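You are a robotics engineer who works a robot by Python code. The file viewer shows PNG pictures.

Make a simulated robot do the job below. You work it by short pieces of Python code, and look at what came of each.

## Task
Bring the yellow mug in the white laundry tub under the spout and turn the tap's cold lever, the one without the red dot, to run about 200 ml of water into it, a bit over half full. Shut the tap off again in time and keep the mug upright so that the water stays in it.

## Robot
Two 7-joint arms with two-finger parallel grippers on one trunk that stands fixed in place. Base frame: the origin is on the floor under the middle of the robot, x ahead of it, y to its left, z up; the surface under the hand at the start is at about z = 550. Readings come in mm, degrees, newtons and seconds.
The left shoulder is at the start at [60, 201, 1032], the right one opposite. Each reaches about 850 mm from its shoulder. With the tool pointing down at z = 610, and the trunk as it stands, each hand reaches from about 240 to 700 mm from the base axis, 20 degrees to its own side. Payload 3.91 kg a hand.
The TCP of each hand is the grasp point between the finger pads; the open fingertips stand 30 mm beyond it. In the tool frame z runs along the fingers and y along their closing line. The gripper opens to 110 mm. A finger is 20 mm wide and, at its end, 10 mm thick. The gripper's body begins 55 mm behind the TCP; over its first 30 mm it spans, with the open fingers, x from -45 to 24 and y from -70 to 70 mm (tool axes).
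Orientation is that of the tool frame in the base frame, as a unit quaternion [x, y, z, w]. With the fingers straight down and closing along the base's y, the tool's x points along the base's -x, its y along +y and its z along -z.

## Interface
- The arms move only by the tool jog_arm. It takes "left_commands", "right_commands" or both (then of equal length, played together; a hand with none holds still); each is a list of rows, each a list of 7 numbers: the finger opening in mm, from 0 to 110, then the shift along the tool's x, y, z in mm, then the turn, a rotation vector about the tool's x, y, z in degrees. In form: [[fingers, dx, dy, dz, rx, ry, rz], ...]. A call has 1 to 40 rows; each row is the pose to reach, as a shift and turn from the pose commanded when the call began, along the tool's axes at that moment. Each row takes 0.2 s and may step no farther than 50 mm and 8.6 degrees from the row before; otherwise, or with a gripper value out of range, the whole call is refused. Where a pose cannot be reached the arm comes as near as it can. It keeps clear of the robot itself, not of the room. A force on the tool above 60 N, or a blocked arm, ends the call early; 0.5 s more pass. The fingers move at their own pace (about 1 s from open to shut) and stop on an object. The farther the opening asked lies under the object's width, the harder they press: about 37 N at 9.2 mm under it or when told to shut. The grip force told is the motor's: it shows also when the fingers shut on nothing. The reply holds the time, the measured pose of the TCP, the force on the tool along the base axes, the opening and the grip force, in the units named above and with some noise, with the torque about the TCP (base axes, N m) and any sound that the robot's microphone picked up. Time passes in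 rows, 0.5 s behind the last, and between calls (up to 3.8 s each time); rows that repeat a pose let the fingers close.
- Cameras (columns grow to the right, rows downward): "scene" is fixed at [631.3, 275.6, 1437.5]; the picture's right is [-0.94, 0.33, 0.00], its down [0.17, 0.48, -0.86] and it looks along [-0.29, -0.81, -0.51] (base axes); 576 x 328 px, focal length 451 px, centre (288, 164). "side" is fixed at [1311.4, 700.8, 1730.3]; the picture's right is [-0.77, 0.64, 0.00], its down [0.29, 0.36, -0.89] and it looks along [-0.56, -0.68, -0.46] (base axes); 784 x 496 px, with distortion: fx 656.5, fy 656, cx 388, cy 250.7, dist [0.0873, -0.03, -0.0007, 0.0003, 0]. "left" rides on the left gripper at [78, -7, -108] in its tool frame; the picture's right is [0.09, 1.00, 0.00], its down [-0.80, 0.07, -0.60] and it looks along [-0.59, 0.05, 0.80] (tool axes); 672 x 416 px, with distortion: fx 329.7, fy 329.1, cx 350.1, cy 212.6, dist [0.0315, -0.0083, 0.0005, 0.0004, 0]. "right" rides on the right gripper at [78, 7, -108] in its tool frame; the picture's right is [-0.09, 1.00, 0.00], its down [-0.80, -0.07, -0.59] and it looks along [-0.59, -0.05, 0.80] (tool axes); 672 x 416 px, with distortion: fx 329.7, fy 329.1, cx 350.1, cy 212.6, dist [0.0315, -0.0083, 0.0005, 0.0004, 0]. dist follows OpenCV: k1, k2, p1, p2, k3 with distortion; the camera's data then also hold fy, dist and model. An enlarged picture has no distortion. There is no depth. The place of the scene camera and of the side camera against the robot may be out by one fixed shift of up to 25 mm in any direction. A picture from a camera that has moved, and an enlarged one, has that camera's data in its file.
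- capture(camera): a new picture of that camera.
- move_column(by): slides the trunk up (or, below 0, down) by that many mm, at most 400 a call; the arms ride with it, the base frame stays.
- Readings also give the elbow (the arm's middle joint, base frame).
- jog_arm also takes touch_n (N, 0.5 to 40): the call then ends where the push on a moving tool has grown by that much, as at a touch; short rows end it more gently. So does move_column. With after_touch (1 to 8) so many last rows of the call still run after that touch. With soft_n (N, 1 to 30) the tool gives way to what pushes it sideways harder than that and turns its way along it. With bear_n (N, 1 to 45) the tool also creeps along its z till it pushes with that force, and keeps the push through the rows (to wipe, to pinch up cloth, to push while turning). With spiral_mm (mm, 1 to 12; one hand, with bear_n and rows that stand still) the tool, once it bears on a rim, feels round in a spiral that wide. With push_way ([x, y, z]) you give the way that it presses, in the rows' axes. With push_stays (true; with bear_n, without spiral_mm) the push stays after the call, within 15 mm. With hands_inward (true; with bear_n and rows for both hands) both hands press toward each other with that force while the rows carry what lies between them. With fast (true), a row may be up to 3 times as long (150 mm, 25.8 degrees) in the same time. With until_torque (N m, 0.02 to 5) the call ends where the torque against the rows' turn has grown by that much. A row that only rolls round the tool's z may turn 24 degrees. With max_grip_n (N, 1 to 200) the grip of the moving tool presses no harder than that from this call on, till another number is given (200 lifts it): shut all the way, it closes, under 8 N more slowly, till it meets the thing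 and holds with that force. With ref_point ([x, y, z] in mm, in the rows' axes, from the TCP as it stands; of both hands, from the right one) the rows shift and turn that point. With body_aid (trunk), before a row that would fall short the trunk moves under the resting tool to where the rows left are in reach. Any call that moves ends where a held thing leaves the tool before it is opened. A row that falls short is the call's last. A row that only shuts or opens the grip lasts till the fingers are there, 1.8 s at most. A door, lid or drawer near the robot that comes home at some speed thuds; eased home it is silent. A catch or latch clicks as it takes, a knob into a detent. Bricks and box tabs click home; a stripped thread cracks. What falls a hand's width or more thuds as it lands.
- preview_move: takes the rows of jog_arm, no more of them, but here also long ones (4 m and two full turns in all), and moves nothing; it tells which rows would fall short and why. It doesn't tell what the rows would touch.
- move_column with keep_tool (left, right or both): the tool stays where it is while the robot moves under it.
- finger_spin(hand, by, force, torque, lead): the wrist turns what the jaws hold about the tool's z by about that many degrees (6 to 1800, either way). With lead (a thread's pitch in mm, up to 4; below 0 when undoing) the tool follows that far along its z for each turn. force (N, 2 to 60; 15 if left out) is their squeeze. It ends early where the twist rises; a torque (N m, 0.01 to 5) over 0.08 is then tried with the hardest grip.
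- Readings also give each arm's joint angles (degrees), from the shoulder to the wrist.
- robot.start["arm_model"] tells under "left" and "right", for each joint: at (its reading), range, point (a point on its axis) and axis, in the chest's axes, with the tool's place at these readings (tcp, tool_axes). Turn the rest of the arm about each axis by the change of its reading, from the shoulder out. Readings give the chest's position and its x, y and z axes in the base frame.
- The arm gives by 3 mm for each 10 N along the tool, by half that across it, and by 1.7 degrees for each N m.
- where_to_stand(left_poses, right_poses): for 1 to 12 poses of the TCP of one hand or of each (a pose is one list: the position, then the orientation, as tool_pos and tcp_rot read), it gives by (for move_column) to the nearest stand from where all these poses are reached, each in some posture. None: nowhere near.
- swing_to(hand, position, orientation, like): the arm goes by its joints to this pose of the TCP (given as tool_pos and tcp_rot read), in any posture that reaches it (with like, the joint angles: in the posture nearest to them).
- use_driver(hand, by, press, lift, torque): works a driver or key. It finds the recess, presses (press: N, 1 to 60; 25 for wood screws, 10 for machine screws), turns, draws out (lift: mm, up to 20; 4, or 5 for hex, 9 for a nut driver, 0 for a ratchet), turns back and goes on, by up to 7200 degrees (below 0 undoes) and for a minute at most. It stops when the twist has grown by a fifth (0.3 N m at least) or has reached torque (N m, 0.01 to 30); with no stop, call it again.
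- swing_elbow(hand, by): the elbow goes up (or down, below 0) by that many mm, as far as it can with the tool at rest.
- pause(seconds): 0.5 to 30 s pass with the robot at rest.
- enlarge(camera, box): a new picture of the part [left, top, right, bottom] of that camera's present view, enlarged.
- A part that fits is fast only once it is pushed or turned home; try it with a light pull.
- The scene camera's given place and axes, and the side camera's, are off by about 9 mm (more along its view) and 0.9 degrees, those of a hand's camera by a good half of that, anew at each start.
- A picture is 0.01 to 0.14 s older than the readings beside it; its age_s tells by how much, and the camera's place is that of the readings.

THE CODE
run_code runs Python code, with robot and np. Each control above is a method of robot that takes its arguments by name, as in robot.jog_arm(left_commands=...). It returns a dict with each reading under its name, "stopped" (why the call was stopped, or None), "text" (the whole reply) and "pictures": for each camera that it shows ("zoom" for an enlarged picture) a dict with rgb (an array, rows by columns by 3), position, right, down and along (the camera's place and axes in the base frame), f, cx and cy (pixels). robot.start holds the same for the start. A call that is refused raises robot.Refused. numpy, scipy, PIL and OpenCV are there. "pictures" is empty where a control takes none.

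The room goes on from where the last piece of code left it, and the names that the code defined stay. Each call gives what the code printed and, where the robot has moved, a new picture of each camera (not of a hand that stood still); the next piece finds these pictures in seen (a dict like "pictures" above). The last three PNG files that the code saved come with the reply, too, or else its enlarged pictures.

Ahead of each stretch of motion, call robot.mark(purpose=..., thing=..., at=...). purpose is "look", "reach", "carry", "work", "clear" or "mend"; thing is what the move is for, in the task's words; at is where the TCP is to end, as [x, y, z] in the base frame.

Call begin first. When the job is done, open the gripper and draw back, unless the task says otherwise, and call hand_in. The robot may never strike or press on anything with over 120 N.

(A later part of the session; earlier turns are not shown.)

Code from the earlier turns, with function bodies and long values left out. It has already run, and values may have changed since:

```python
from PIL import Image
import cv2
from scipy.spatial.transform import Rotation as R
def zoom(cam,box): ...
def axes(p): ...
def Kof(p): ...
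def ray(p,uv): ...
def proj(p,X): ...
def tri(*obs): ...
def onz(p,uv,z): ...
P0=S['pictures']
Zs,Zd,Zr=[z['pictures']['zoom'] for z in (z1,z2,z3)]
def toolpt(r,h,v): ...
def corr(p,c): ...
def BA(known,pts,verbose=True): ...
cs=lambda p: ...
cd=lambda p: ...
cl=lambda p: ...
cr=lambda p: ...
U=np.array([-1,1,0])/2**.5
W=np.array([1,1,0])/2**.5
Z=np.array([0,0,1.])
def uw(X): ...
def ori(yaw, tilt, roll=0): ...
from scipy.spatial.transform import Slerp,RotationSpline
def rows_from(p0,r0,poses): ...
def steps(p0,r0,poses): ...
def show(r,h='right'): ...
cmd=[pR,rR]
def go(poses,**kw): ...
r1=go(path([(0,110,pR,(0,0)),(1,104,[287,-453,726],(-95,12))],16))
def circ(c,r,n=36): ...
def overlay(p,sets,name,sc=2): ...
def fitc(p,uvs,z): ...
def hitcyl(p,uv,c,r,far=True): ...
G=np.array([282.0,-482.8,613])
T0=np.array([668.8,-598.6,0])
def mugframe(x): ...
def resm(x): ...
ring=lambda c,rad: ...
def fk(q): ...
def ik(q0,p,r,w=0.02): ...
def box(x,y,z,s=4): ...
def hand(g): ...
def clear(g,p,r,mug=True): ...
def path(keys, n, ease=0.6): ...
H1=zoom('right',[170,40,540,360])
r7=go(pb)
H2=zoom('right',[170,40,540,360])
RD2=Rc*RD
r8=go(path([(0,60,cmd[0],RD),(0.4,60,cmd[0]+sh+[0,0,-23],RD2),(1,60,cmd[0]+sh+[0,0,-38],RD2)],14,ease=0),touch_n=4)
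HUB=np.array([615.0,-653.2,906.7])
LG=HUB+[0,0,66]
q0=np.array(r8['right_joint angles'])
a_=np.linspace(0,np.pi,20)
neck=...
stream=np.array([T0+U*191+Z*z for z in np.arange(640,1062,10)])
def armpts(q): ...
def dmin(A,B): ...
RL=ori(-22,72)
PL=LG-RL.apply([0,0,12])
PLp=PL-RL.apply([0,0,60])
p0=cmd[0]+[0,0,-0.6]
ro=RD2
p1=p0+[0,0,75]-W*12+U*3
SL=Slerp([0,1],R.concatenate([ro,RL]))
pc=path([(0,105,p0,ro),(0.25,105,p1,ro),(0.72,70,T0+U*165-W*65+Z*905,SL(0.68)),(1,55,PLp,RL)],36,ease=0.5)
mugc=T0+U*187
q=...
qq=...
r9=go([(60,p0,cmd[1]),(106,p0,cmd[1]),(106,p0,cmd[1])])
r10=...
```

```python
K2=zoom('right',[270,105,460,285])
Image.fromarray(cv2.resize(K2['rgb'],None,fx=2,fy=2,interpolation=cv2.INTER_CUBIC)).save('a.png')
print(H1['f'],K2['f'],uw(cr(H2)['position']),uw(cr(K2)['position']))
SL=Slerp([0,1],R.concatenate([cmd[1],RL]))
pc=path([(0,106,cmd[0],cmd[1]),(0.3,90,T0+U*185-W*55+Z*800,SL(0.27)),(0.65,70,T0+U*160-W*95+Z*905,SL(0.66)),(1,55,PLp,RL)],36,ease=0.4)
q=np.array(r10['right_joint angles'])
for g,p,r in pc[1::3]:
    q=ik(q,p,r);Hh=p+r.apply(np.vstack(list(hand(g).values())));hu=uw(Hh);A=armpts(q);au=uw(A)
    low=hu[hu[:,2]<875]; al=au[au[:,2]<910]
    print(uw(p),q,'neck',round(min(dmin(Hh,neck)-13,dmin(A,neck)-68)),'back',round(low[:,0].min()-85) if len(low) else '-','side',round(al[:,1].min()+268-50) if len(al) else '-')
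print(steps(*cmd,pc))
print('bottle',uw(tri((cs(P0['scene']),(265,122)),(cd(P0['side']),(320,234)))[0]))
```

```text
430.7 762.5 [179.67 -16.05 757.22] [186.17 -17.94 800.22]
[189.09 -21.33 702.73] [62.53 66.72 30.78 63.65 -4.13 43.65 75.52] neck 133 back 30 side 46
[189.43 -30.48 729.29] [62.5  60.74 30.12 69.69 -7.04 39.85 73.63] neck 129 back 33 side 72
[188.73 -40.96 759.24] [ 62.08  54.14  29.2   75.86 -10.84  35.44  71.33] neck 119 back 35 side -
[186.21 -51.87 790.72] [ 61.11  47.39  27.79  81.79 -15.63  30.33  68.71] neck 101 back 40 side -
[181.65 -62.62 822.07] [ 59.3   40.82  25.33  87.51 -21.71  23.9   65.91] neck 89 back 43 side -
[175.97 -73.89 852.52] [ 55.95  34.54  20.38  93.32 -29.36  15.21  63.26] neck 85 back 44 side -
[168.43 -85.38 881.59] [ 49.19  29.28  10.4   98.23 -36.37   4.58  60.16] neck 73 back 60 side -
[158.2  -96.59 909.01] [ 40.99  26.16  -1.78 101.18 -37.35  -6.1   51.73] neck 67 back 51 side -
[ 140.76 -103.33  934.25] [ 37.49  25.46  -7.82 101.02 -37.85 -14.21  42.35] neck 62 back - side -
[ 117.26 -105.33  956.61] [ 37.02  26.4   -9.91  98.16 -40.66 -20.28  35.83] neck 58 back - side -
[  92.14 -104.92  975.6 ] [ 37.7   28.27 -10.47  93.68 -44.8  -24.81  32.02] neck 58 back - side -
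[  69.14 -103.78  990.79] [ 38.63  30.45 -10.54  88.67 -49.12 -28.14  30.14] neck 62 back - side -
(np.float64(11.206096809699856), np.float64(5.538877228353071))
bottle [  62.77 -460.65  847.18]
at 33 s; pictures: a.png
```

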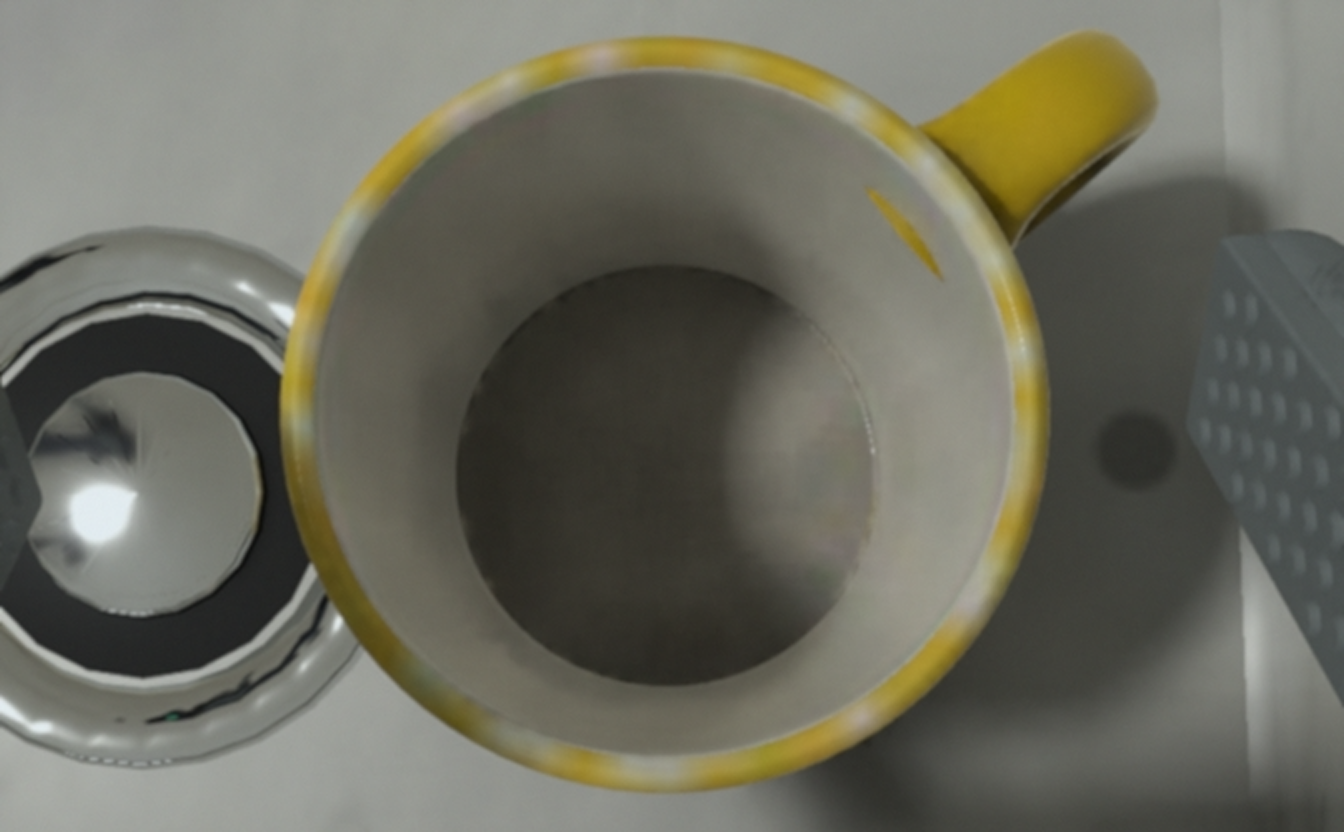

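```python
def edgepts(p,c,r0,r1,sign=1,angs=np.arange(0,360,6)):
    g=cv2.GaussianBlur(p['rgb'].astype(np.float32).mean(2),(0,0),1.0); out=[]
    from scipy.ndimage import map_coordinates
    rr=np.arange(r0,r1,0.25)
    for a in np.radians(angs):
        v=map_coordinates(g,[c[1]+rr*np.sin(a),c[0]+rr*np.cos(a)],order=1); d=sign*(v[4:]-v[:-4]); i=d.argmax()
        out.append((c[0]+rr[i+2]*np.cos(a),c[1]+rr[i+2]*np.sin(a)))
    return np.array(out)
bn=edgepts(H1,(677.5/2,477.5/2),78,95); bf=edgepts(K2,(667/2,476/2),97,113,angs=np.arange(70,290,5))
on=np.array([(236,450),(1063,450),(650,37),(440,785),(325,190),(985,680)])/2; of=np.array([(281,410),(1050,410),(660,37),(665,793)])/2
inn=np.array([(273,450),(1025,450),(650,70)])/2; inf=np.array([(317,410),(1013,410),(660,72),(665,756)])/2
dz=r7['right_tool_pos'][2]-613.2
for z in (638,641,644): print('rim',z,fitc(cr(H2),on,z+dz)[0][2],fitc(cr(K2),of,z)[0],'in',fitc(cr(H2),inn,z+dz)[0][2],fitc(cr(K2),inf,z)[0][2])
for z in (548,552,556,560): print('bot',z,fitc(cr(H2),bn,z+dz),fitc(cr(K2),bf,z))
robot.mark(purpose='reach',thing="tap's cold lever",at=list(map(float,PL)))
r11=go(pc)
L1=zoom('right',[200,0,500,260])
```

```text
rim 638 41.44987130883176 [ 537.38 -463.65   40.88] in 37.94311866854207 36.99809756147772
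rim 641 40.00422149333157 [ 537.14 -463.95   40.13] in 36.61977408941359 36.313862669438144
rim 644 38.55857167781017 [ 536.9  -464.25   39.37] in 35.296429510285066 35.62962777739762
bot 548 (array([ 535.78, -470.29,   35.46]), np.float64(0.2224116962235243)) (array([ 537.46, -462.77,   35.06]), np.float64(0.12475678951079772))
bot 552 (array([ 535.65, -470.58,   34.65]), np.float64(0.2173573563522737)) (array([ 537.25, -463.04,   34.51]), np.float64(0.12277822404866612))
bot 556 (array([ 535.53, -470.86,   33.85]), np.float64(0.21230301648377292)) (array([ 537.05, -463.31,   33.95]), np.float64(0.12079965858745112))
bot 560 (array([ 535.41, -471.15,   33.04]), np.float64(0.20724867661504476)) (array([ 536.84, -463.57,   33.39]), np.float64(0.11882109309217981))
steps (np.float64(11.206096809699856), np.float64(5.538877228353071))
None t 40.5 {'right_tool_pos': [552.1, -626.9, 997.0], 'right_tcp_rot': [0.157, 0.793, -0.114, 0.577], 'right_wrist_force': [0.3, -0.6, 0.1], 'right_moment': [-0.02, -0.01, 0.0], 'right_grip_width': 56.3, 'right_grip_force': 0.1, 'right_joint angles': [31.3, 31.4, -21.0, 87.9, -49.7, -31.9, 33.9], 'right_elbow': [208.6, -384.3, 1273.0], "right joints allow a turn about the tool's z of": [350.0, -300.0], 'chest position': [2.2, -0.5, 1032.2]}
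at 41 s; pictures: scene, right, side, 073_zoom.png
```

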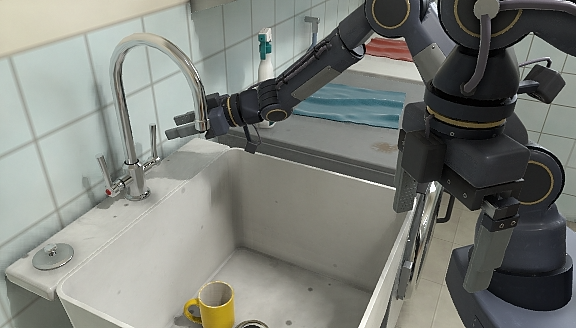

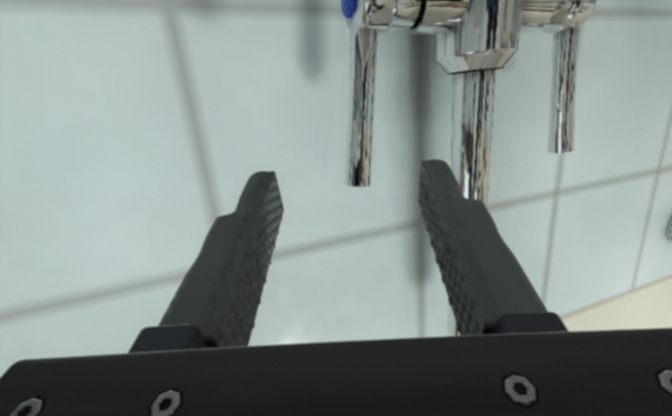

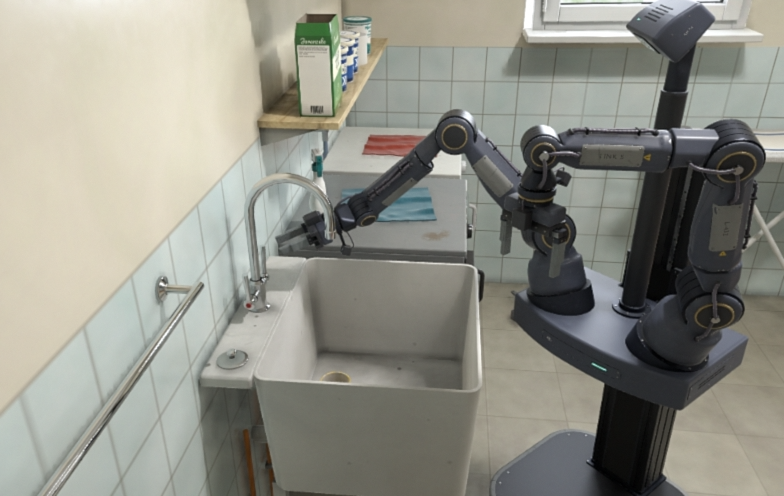

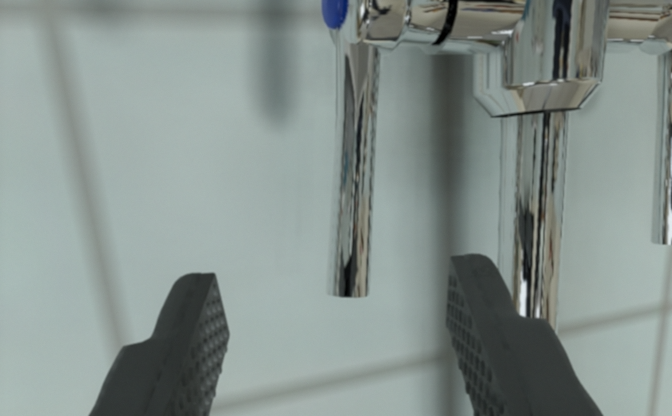

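```python
print(proj(cr(L1),[HUB+[0,0,85],HUB+[0,0,20]]))
X,e=tri((cs(Zs),(355,43)),(cd(Zd),(378,103)),(cr(L1),(348,296)));print(X,e)
o_,d_=ray(cr(L1),(348,296)); t_=(HUB+[0,0,85]-o_)@d_; LT=o_+d_*t_; print('top by hand cam',LT)
MC=np.array([537.1,-463.9,641.])
boxS=[185,275,247,315]; boxL=[80,68,128,112]
e_s=zoom('scene',boxS); print(proj(cl(P0['left']),MC)); e_l=zoom('left',boxL)
def lev(z): return circ([MC[0],MC[1],z],34.2+2.1*(z-554.3)/87,48)
sets=[(circ(MC,40),(255,0,0)),(lev(606),(0,0,255)),(lev(580),(0,255,0))]
overlay(cs(e_s),sets,'a.png',2);overlay(cl(e_l),sets,'b.png',2)
```

```text
[[340.85 282.88]
 [324.97  62.08]]
[ 615.43 -650.5   994.24] [1.1  1.25 1.9 ]
top by hand cam [ 614.86 -650.92  996.  ]
[[97.91 98.36]]
at 41 s; pictures: a.png, b.png
```

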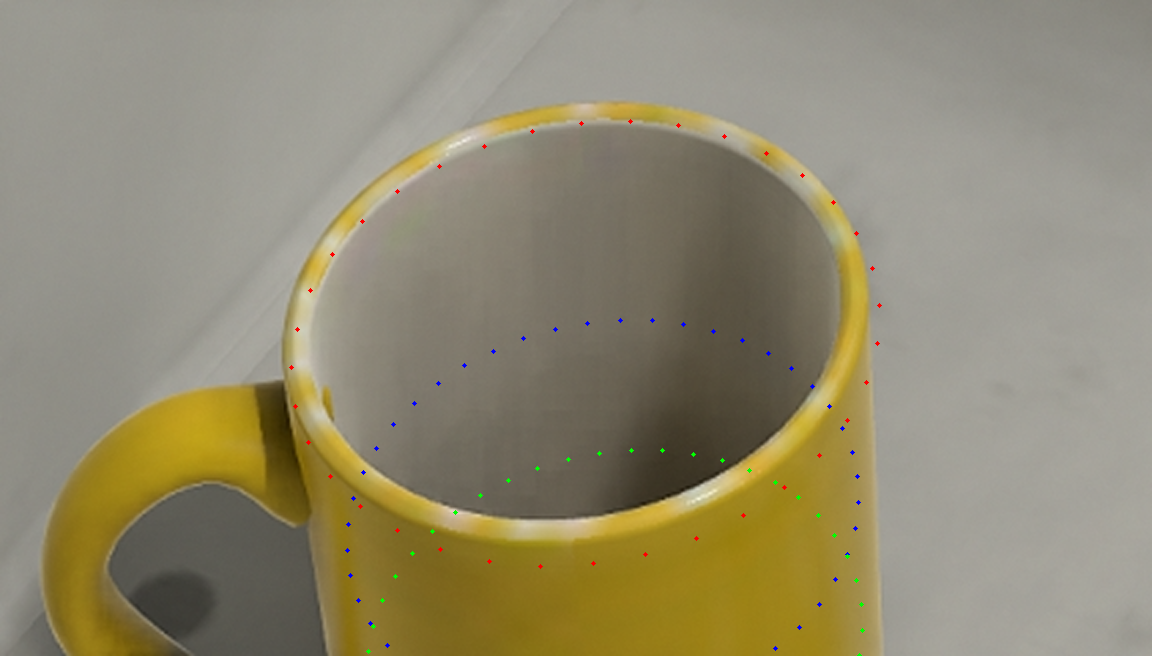

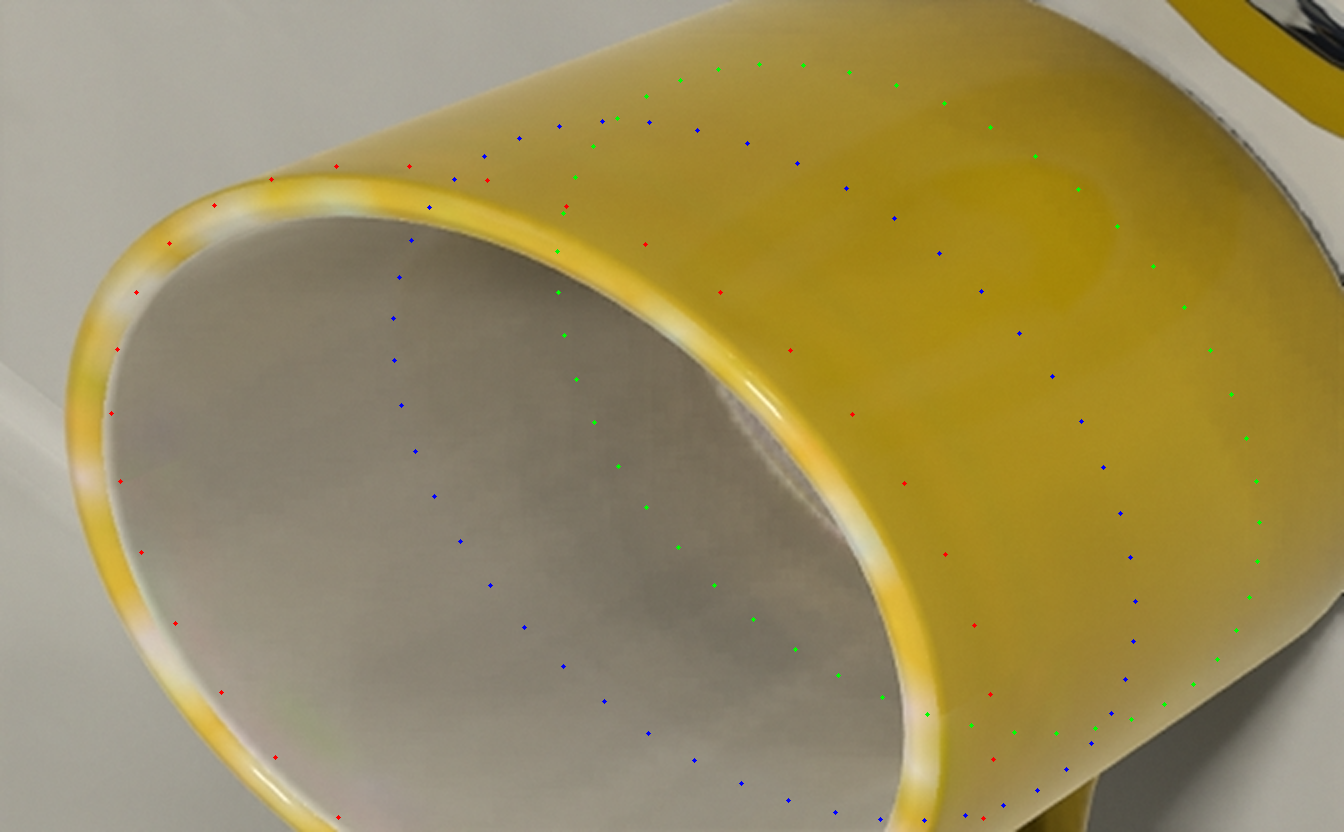

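```python
from scipy.ndimage import map_coordinates, gaussian_filter1d
boxL=[76,76,126,122]
ZS=np.arange(545,641,0.5); AN=np.arange(-60,61,1.0)
def wallmap(p):
    rgb=p['rgb'].astype(np.float32)
    yel=((rgb[...,0]-rgb[...,2])>0.30*rgb[...,0]).astype(np.uint8)
    yel=cv2.morphologyEx(yel,cv2.MORPH_CLOSE,cv2.getStructuringElement(cv2.MORPH_ELLIPSE,(9,9)))
    sat=cv2.GaussianBlur((rgb[...,0]-rgb[...,2]),(0,0),1.5)
    def cost(x):
        a=proj(p,circ([x[0],x[1],641],38.2,120)); b=proj(p,circ([x[0],x[1],641],34.0,120))
        return -(np.minimum(map_coordinates(sat,[a[:,1],a[:,0]],order=1),110).mean()-np.minimum(map_coordinates(sat,[b[:,1],b[:,0]],order=1),110).mean())
    from scipy.optimize import minimize
    g=min([(cost(MC[:2]+[i,j]),i,j) for i in range(-6,7,2) for j in range(-10,3,2)])
    x0=MC[:2]+g[1:]
    c=minimize(cost,x0,method='Nelder-Mead',options=dict(initial_simplex=[x0,x0+[1,0],x0+[0,1]],xatol=0.05)).x
    v=c-p['position'][:2]; a0=np.arctan2(v[1],v[0]); A,Zz=np.meshgrid(a0+np.radians(AN),ZS)
    rr=34.2+2.1*(Zz-554.3)/87
    X=np.stack([c[0]+rr*np.cos(A),c[1]+rr*np.sin(A),Zz],-1).reshape(-1,3)
    uv=proj(p,X); M=np.stack([map_coordinates(rgb[...,k],[uv[:,1],uv[:,0]],order=1) for k in range(3)],-1).reshape(*A.shape,3)
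    Y=X+(p['position']-X)*((641-X[:,2])/(p['position'][2]-X[:,2]))[:,None]
    vis=(np.linalg.norm(Y[:,:2]-c,axis=1)<34.5).reshape(A.shape)
    return M,vis,c
def vol(z): h=z-554.3; r=34.2+2.1*h/87; return np.pi*h*(34.2**2+34.2*r+r*r)/3/1000
def mapimg(Ms):
    im=np.hstack([cv2.resize(np.clip(M[::-1],0,255).astype(np.uint8),None,fx=2,fy=3) for M in Ms]); im=np.ascontiguousarray(im)
    for z in range(550,641,10):
        y=int((ZS[-1]-z)*6+1); cv2.putText(im,str(z),(2,y+4),0,0.4,(255,0,0),1)
        for k in range(1,len(Ms)+1): cv2.line(im,(k*242-10,y),(k*242+4,y),(255,0,0),1)
    return im
HUB=np.array([615.2,-651.2,907.5]); LG=HUB+[0,0,66]; PL=LG-RL.apply([0,0,12])
robot.mark(purpose='reach',thing="tap's cold lever",at=list(map(float,PL)))
r12=go(path([(0,55,cmd[0],RL),(1,40,PL,RL)],10,ease=0.4),touch_n=6)
if not r12['stopped']:
    r13=go([(0,PL,RL)]*2,max_grip_n=20)
e_s=zoom('scene',boxS);e_l=zoom('left',boxL)
REF={'s':wallmap(cs(e_s)),'l':wallmap(cl(e_l))}; print(REF['s'][2],REF['l'][2],vol(606.5))
Image.fromarray(mapimg([REF['s'][0],REF['l'][0]])).save('a.png')
Image.fromarray(zoom('scene',[110,95,230,185])['rgb']).save('b.png')
```

```text
steps (np.float64(7.062710528666822), np.float64(1.8833208127331718e-14))
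None t 43.4 {'right_tool_pos': [604.6, -646.2, 978.8], 'right_tcp_rot': [0.155, 0.794, -0.115, 0.577], 'right_wrist_force': [-0.5, -0.4, -0.2], 'right_moment': [-0.02, 0.02, 0.02], 'right_grip_width': 41.2, 'right_grip_force': 0.1, 'right_joint angles': [32.3, 40.3, -18.7, 74.8, -51.4, -27.6, 38.4], 'right_elbow': [245.3, -397.9, 1234.5], "right joints allow a turn about the tool's z of": [360.0, -300.0], 'chest position': [2.4, -0.5, 1032.2]}
steps (np.float64(0.0), np.float64(0.0))
None t 45.4 {'right_tool_pos': [604.9, -644.1, 980.3], 'right_tcp_rot': [0.156, 0.794, -0.105, 0.578], 'right_wrist_force': [0.0, 3.4, 0.6], 'right_mean force': [0.04, 1.34, 0.26], 'right_moment': [0.32, -0.15, 0.03], 'right_grip_width': 14.9, 'right_grip_force': 18.2, 'right_joint angles': [32.8, 40.2, -17.9, 74.5, -53.5, -27.5, 40.5], 'right_elbow': [247.4, -399.6, 1234.6], "right joints allow a turn about the tool's z of": [360.0, -300.0], 'chest position': [2.0, -1.6, 1032.3]}
[ 537.31 -468.2 ] [ 538.26 -469.38] 198.96408308044923
at 45 s; pictures: scene, right, side, a.png, b.png
```

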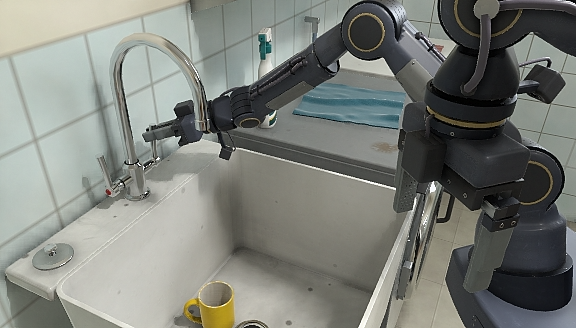

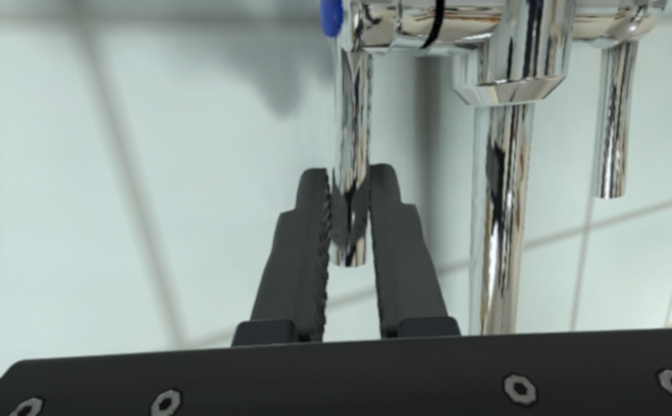

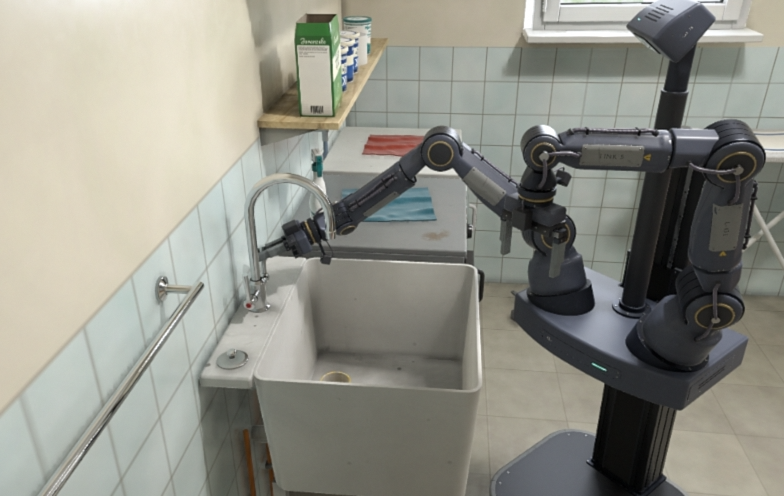

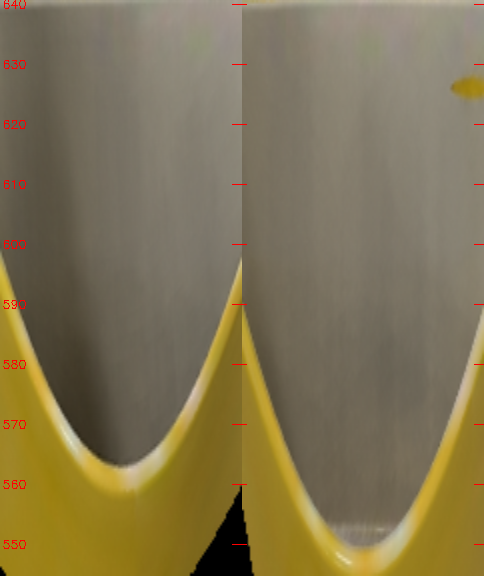

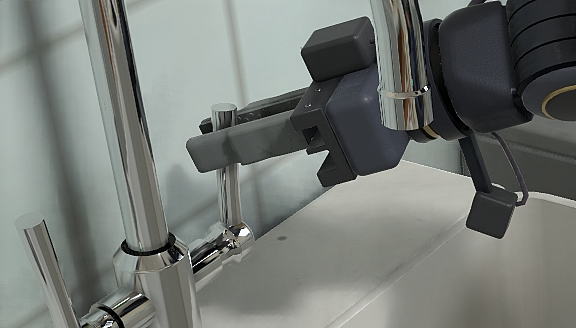

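```python
PL2=PL+np.array([0.5,1.5,0]); HUB2=HUB+np.array([0.5,1.5,0])
ang=[0.0]
def leverpose(a):
    Rr=R.from_rotvec(-W*np.radians(a)); return (0,HUB2+Rr.apply(PL2-HUB2),Rr*RL)
def turn(a,step=2.5,**kw):
    n=max(1,int(np.ceil(abs(a-ang[0])/step))); poses=[leverpose(x) for x in np.linspace(ang[0],a,n+1)[1:]]
    robot.mark(purpose='work',thing="tap's cold lever",at=list(map(float,poses[-1][1])))
    r=go(poses,**kw); ang[0]=a
    print([l for l in r['text'].split('\n') if not l.startswith(('left','right','chest','trunk'))], uw(r['right_tool_pos'])); return r
def level(k='l'):
    p=cl(zoom('left',boxL)) if k=='l' else cs(zoom('scene',boxS))
    M,vis,c=wallmap(p); M0,v0,_=REF[k]; v=vis&v0
    D=np.log((M+5)/(M0+5)); Gd_=gaussian_filter1d(D,1.5,axis=0,order=1)
    vv=v&np.roll(v,4,0)
    sc=np.array([np.linalg.norm(np.median(Gd_[i][vv[i]],axis=0)) if vv[i].sum()>12 and ZS[i]<634 else 0 for i in range(len(ZS))])
    i=sc.argmax(); return ZS[i],sc[i],M,p
print(level()[:2],level('s')[:2],uw(r13['right_tool_pos']))
r14=turn(8)
l=level();s=level('s');print(l[:2],s[:2])
Image.fromarray(mapimg([s[2],l[2]])).save('a.png');Image.fromarray(l[3]['rgb']).save('b.png');Image.fromarray(zoom('scene',[110,95,230,185])['rgb']).save('c.png')
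```

```text
(np.float64(557.0), np.float64(0.0013030599802732468)) (np.float64(568.5), np.float64(0.0014629615470767021)) [ 13.01 -77.36 980.3 ]
steps (np.float64(3.4620963343992335), np.float64(2.00000000000001))
None t 46.4 {'right_tool_pos': [598.6, -638.0, 977.5], 'right_tcp_rot': [0.136, 0.757, -0.139, 0.624], 'right_wrist_force': [2.3, -2.7, -0.1], 'right_moment': [0.38, -0.22, 0.04], 'right_grip_width': 15.2, 'right_grip_force': 18.1, 'right_joint angles': [30.7, 41.6, -21.7, 79.2, -37.5, -38.4, 24.7], 'right_elbow': [252.9, -395.4, 1232.1], "right joints allow a turn about the tool's z of": [360.0, -290.0], 'chest position': [1.7, -2.1, 1032.5]}
['time: 46.4', 'stops so far: 1, the hardest at 66 N'] [ 21.78 -77.5  977.5 ]
(np.float64(555.5), np.float64(0.005065023899078369)) (np.float64(572.0), np.float64(0.0017758301692083478))
at 47 s; pictures: scene, right, side, a.png, b.png, c.png
```

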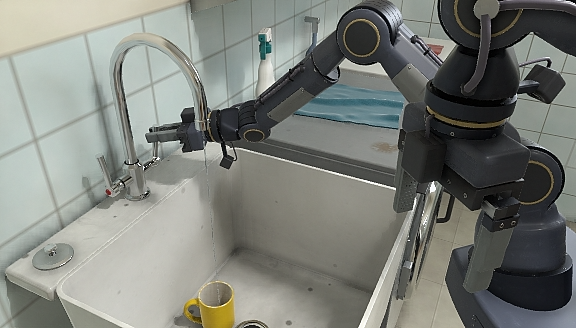

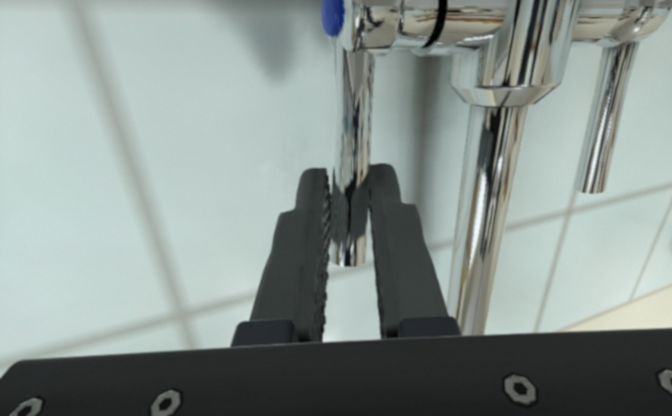

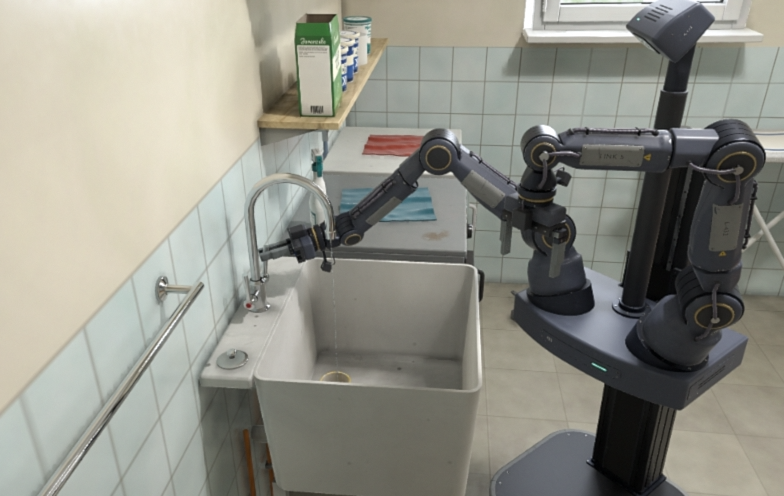

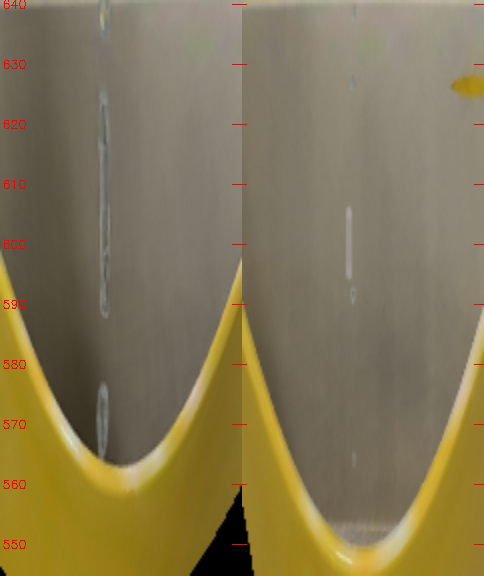

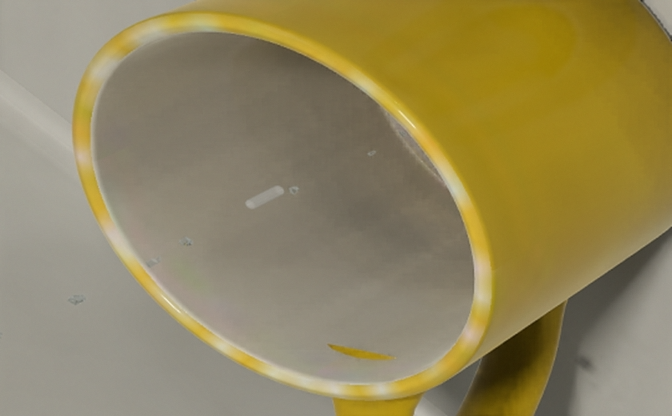

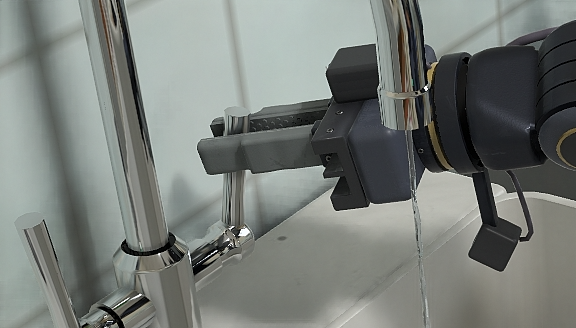

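```python
l=level();print(l[:2])
r15=robot.pause(seconds=1.0);print(r15['time'])
l2=level();s=level('s');print(l2[:2],s[:2])
if l2[0]>588 and l2[1]>0.008: turn(-1)
Image.fromarray(mapimg([s[2],l[2],l2[2]])).save('a.png');Image.fromarray(l2[3]['rgb']).save('b.png');Image.fromarray(s[3]['rgb']).save('c.png')
```

```text
(np.float64(556.0), np.float64(0.08850988745689392))
52.3
(np.float64(556.5), np.float64(0.07427576929330826)) (np.float64(569.0), np.float64(0.002067560562863946))
at 53 s; pictures: scene, side, a.png, b.png, c.png
```

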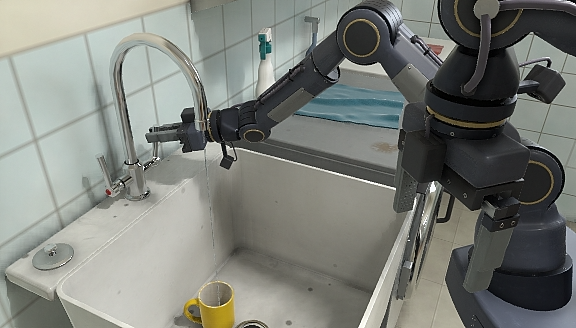

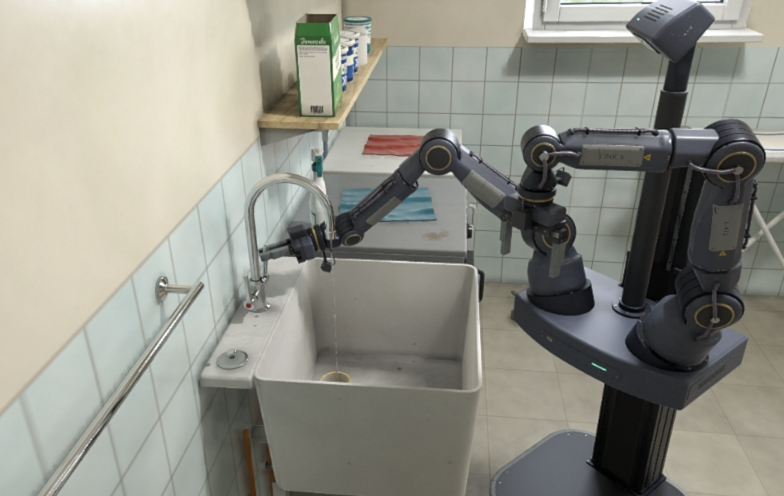

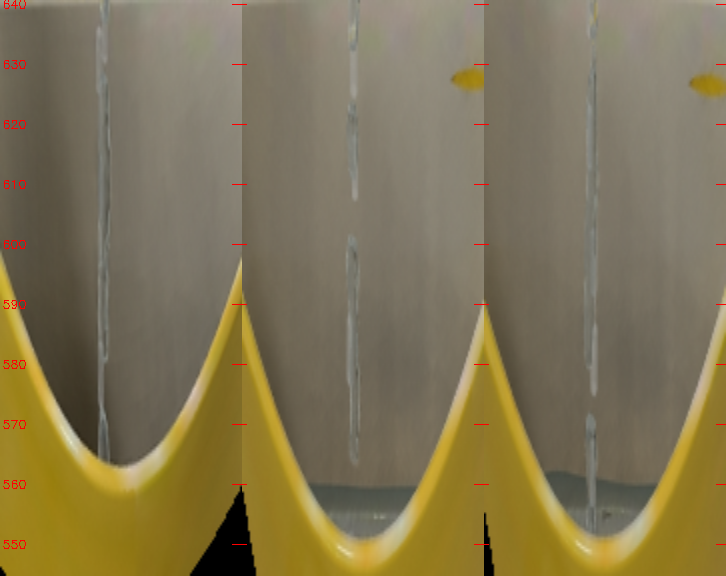

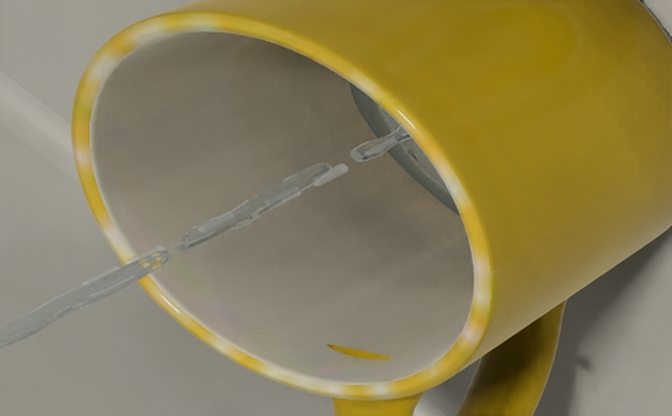

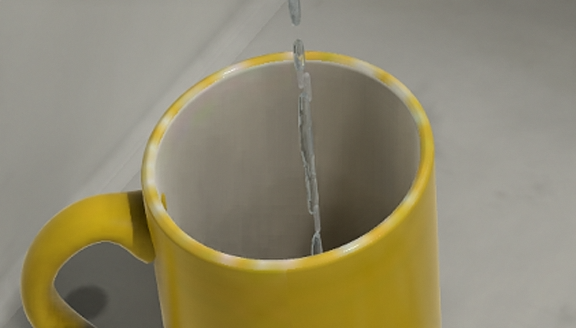

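```python
def level(k='l'):
    p=cl(zoom('left',boxL)) if k=='l' else cs(zoom('scene',boxS))
    M,vis,c=wallmap(p)
    D=np.log((M[...,0]+3)/(M[...,2]+3))+0.3*np.log(M[...,0]+3); Gd_=gaussian_filter1d(D,2,axis=0,order=1)
    vv=vis&np.roll(vis,4,0)&(np.abs(AN)<42)[None]
    sc=np.array([np.mean(Gd_[i][vv[i]]) if vv[i].sum()>12 and 558<ZS[i]<634 else 0 for i in range(len(ZS))])
    i=sc.argmax(); return float(ZS[i]),round(float(sc[i]),4),M,p
r16=turn(11)
log=[]
for i in range(8):
    r=robot.pause(seconds=1.0); l=level(); log.append((r['time'],l[0])); print(r['time'],l[:2])
    if l[0]>=578: break
s=level('s');print(s[:2])
rate=(log[-1][1]-log[0][1])/max(log[-1][0]-log[0][0],1e-3) if len(log)>1 else 9
print('rate',rate)
if log[-1][1]+rate*6.5>604: turn(7)
Image.fromarray(mapimg([s[2],l[2]])).save('a.png');Image.fromarray(l[3]['rgb']).save('b.png');Image.fromarray(s[3]['rgb']).save('c.png')
```

```text
steps (np.float64(1.8455118536503008), np.float64(1.4999999999999987))
None t 53.6 {'right_tool_pos': [595.5, -636.2, 975.7], 'right_tcp_rot': [0.127, 0.743, -0.152, 0.639], 'right_wrist_force': [3.1, -3.8, 0.3], 'right_moment': [0.38, -0.14, 0.05], 'right_grip_width': 15.2, 'right_grip_force': 18.4, 'right_joint angles': [30.5, 42.4, -22.4, 80.5, -34.0, -42.7, 20.6], 'right_elbow': [257.9, -397.2, 1230.0], "right joints allow a turn about the tool's z of": [360.0, -290.0], 'chest position': [1.8, -2.3, 1032.5]}
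['time: 53.6', 'stops so far: 1, the hardest at 66 N'] [ 25.24 -78.42 975.7 ]
54.6 (563.5, 0.0574)
55.9 (564.5, 0.0502)
57.1 (566.5, 0.0523)
58.3 (566.5, 0.0523)
59.5 (568.0, 0.054)
60.7 (568.5, 0.0323)
61.9 (572.0, 0.0487)
63.1 (573.0, 0.0464)
(573.5, 0.0531)
rate 1.1176470588235294
at 63 s; pictures: scene, right, side, a.png, b.png, c.png
```

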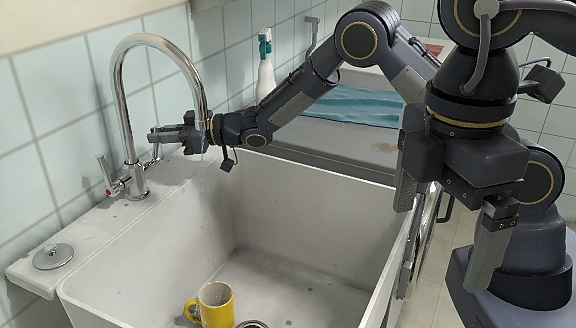

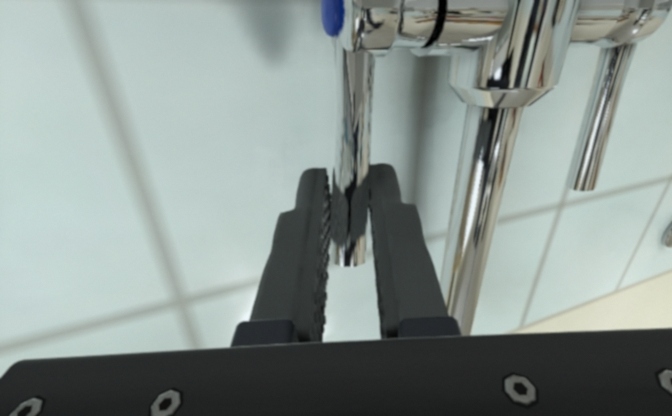

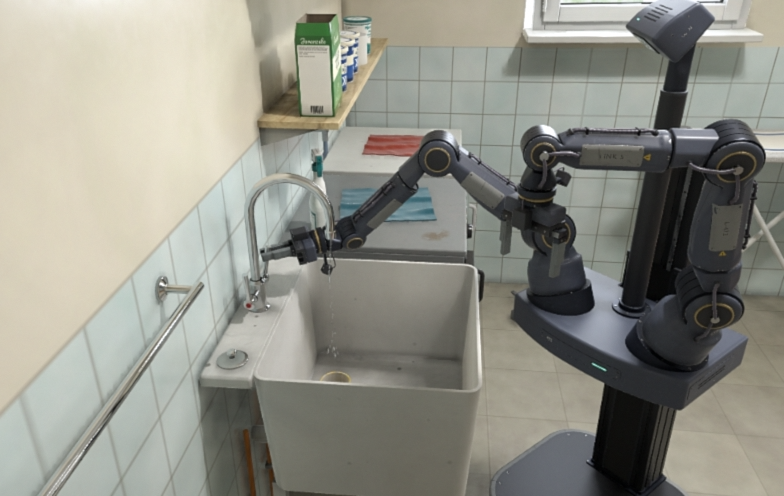

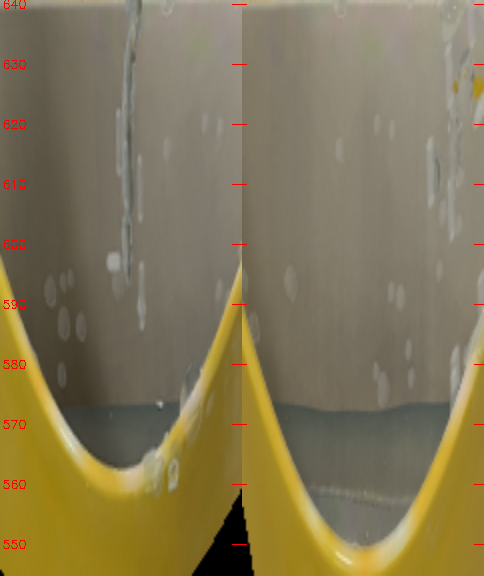

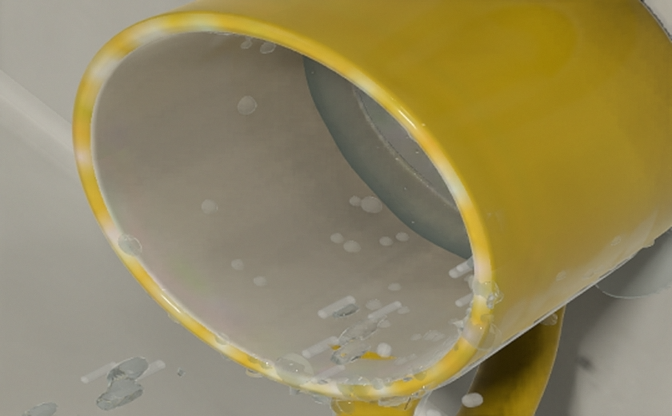

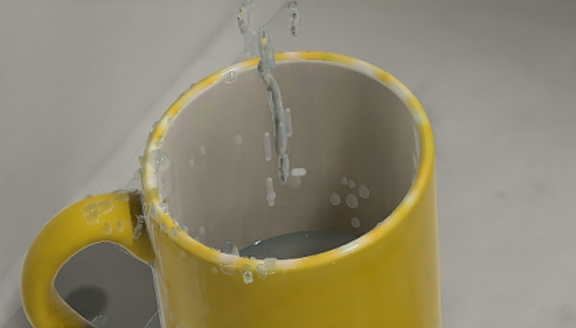

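```python
a=zoom('scene',[150,105,270,215]);b=zoom('side',[280,215,385,310])
r17=turn(7.5)
r=robot.pause(seconds=0.7)
c=zoom('scene',[150,105,270,215]);l=level();print(r['time'],l[:2])
Image.fromarray(np.vstack([a['rgb'],c['rgb']])).save('a.png');Image.fromarray(b['rgb']).save('b.png');Image.fromarray(l[3]['rgb']).save('c.png')
```

```text
steps (np.float64(2.153074958444321), np.float64(1.7500000000000036))
None t 68.7 {'right_tool_pos': [597.1, -636.5, 976.7], 'right_tcp_rot': [0.137, 0.761, -0.137, 0.619], 'right_wrist_force': [-4.6, 3.6, -0.2], 'right_moment': [0.36, -0.14, 0.1], 'right_grip_width': 14.5, 'right_grip_force': 16.3, 'right_joint angles': [30.8, 41.3, -21.5, 79.5, -38.3, -37.8, 25.1], 'right_elbow': [251.5, -395.2, 1230.8], "right joints allow a turn about the tool's z of": [360.0, -290.0], 'chest position': [0.8, -0.1, 1033.0]}
['time: 68.7', 'stops so far: 1, the hardest at 66 N'] [ 23.9 -77.5 976.7]
69.4 (580.0, 0.0363)
at 70 s; pictures: scene, right, side, a.png, b.png, c.png
```

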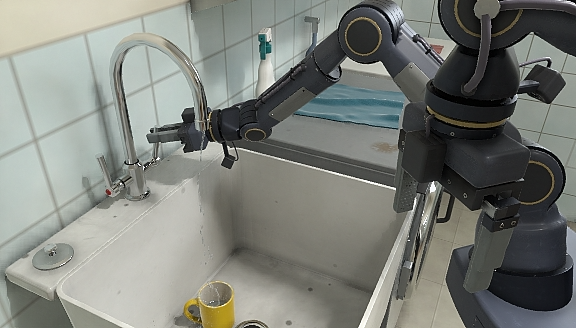

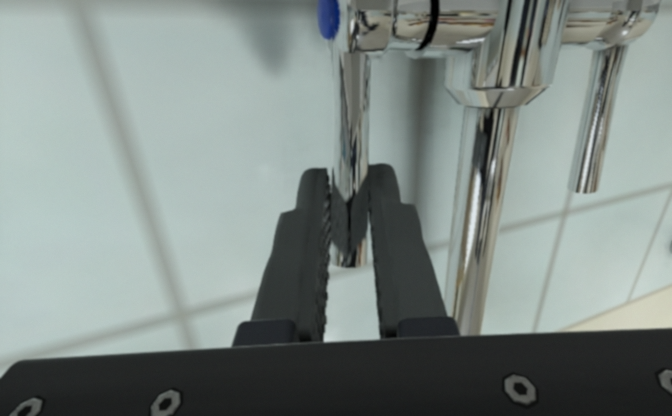

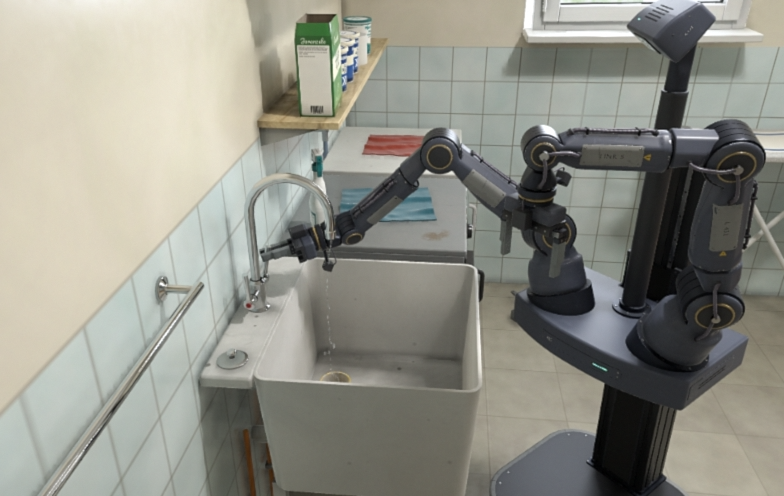

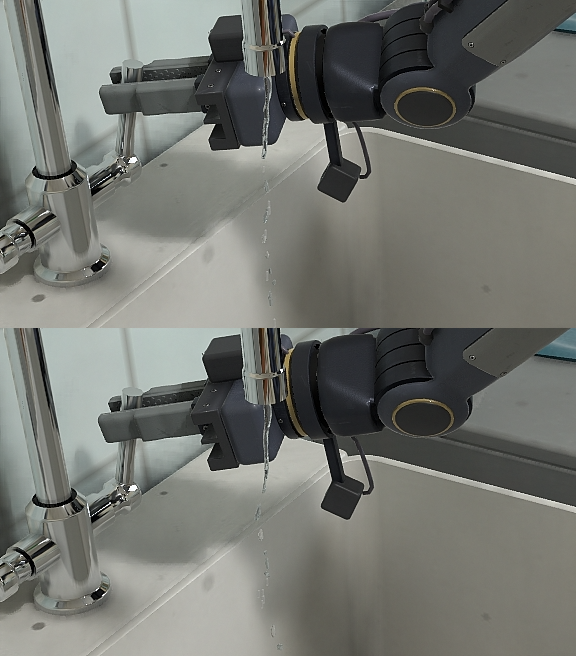

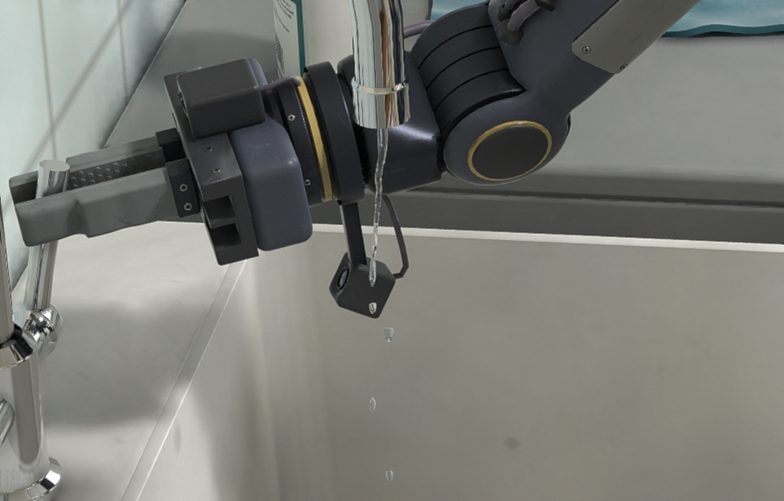

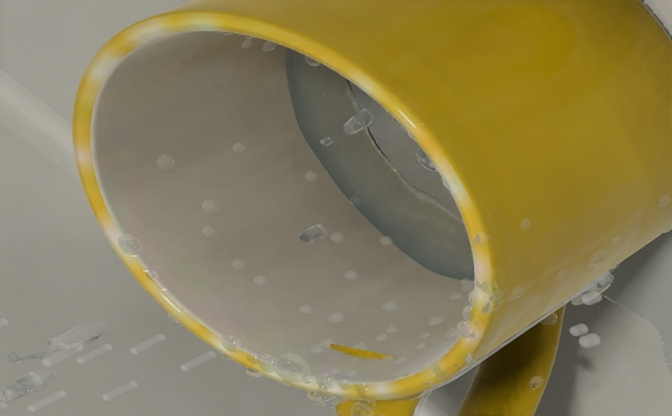

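```python
r18=turn(5.3)
r=robot.pause(seconds=0.8);print(uw(r['right_tool_pos']))
c=zoom('scene',[150,115,270,315]);l=level();print(r['time'],l[:2])
Image.fromarray(c['rgb']).save('a.png');Image.fromarray(l[3]['rgb']).save('c.png')
```

```text
steps (np.float64(2.706661738728975), np.float64(2.199999999999997))
None t 70.3 {'right_tool_pos': [599.3, -637.1, 977.3], 'right_tcp_rot': [0.14, 0.769, -0.129, 0.61], 'right_wrist_force': [-6.5, 6.1, 3.1], 'right_moment': [0.36, -0.15, 0.12], 'right_grip_width': 14.4, 'right_grip_force': 18.0, 'right_joint angles': [31.3, 40.9, -20.8, 78.5, -41.6, -35.4, 28.3], 'right_elbow': [249.6, -396.4, 1233.7], "right joints allow a turn about the tool's z of": [360.0, -290.0], 'chest position': [0.6, 0.0, 1033.1]}
['time: 70.3', 'stops so far: 1, the hardest at 66 N'] [ 21.92 -76.37 977.3 ]
[ 21.85 -76.3  977.4 ]
71.2 (584.0, 0.0385)
at 71 s; pictures: scene, right, side, a.png, c.png
```

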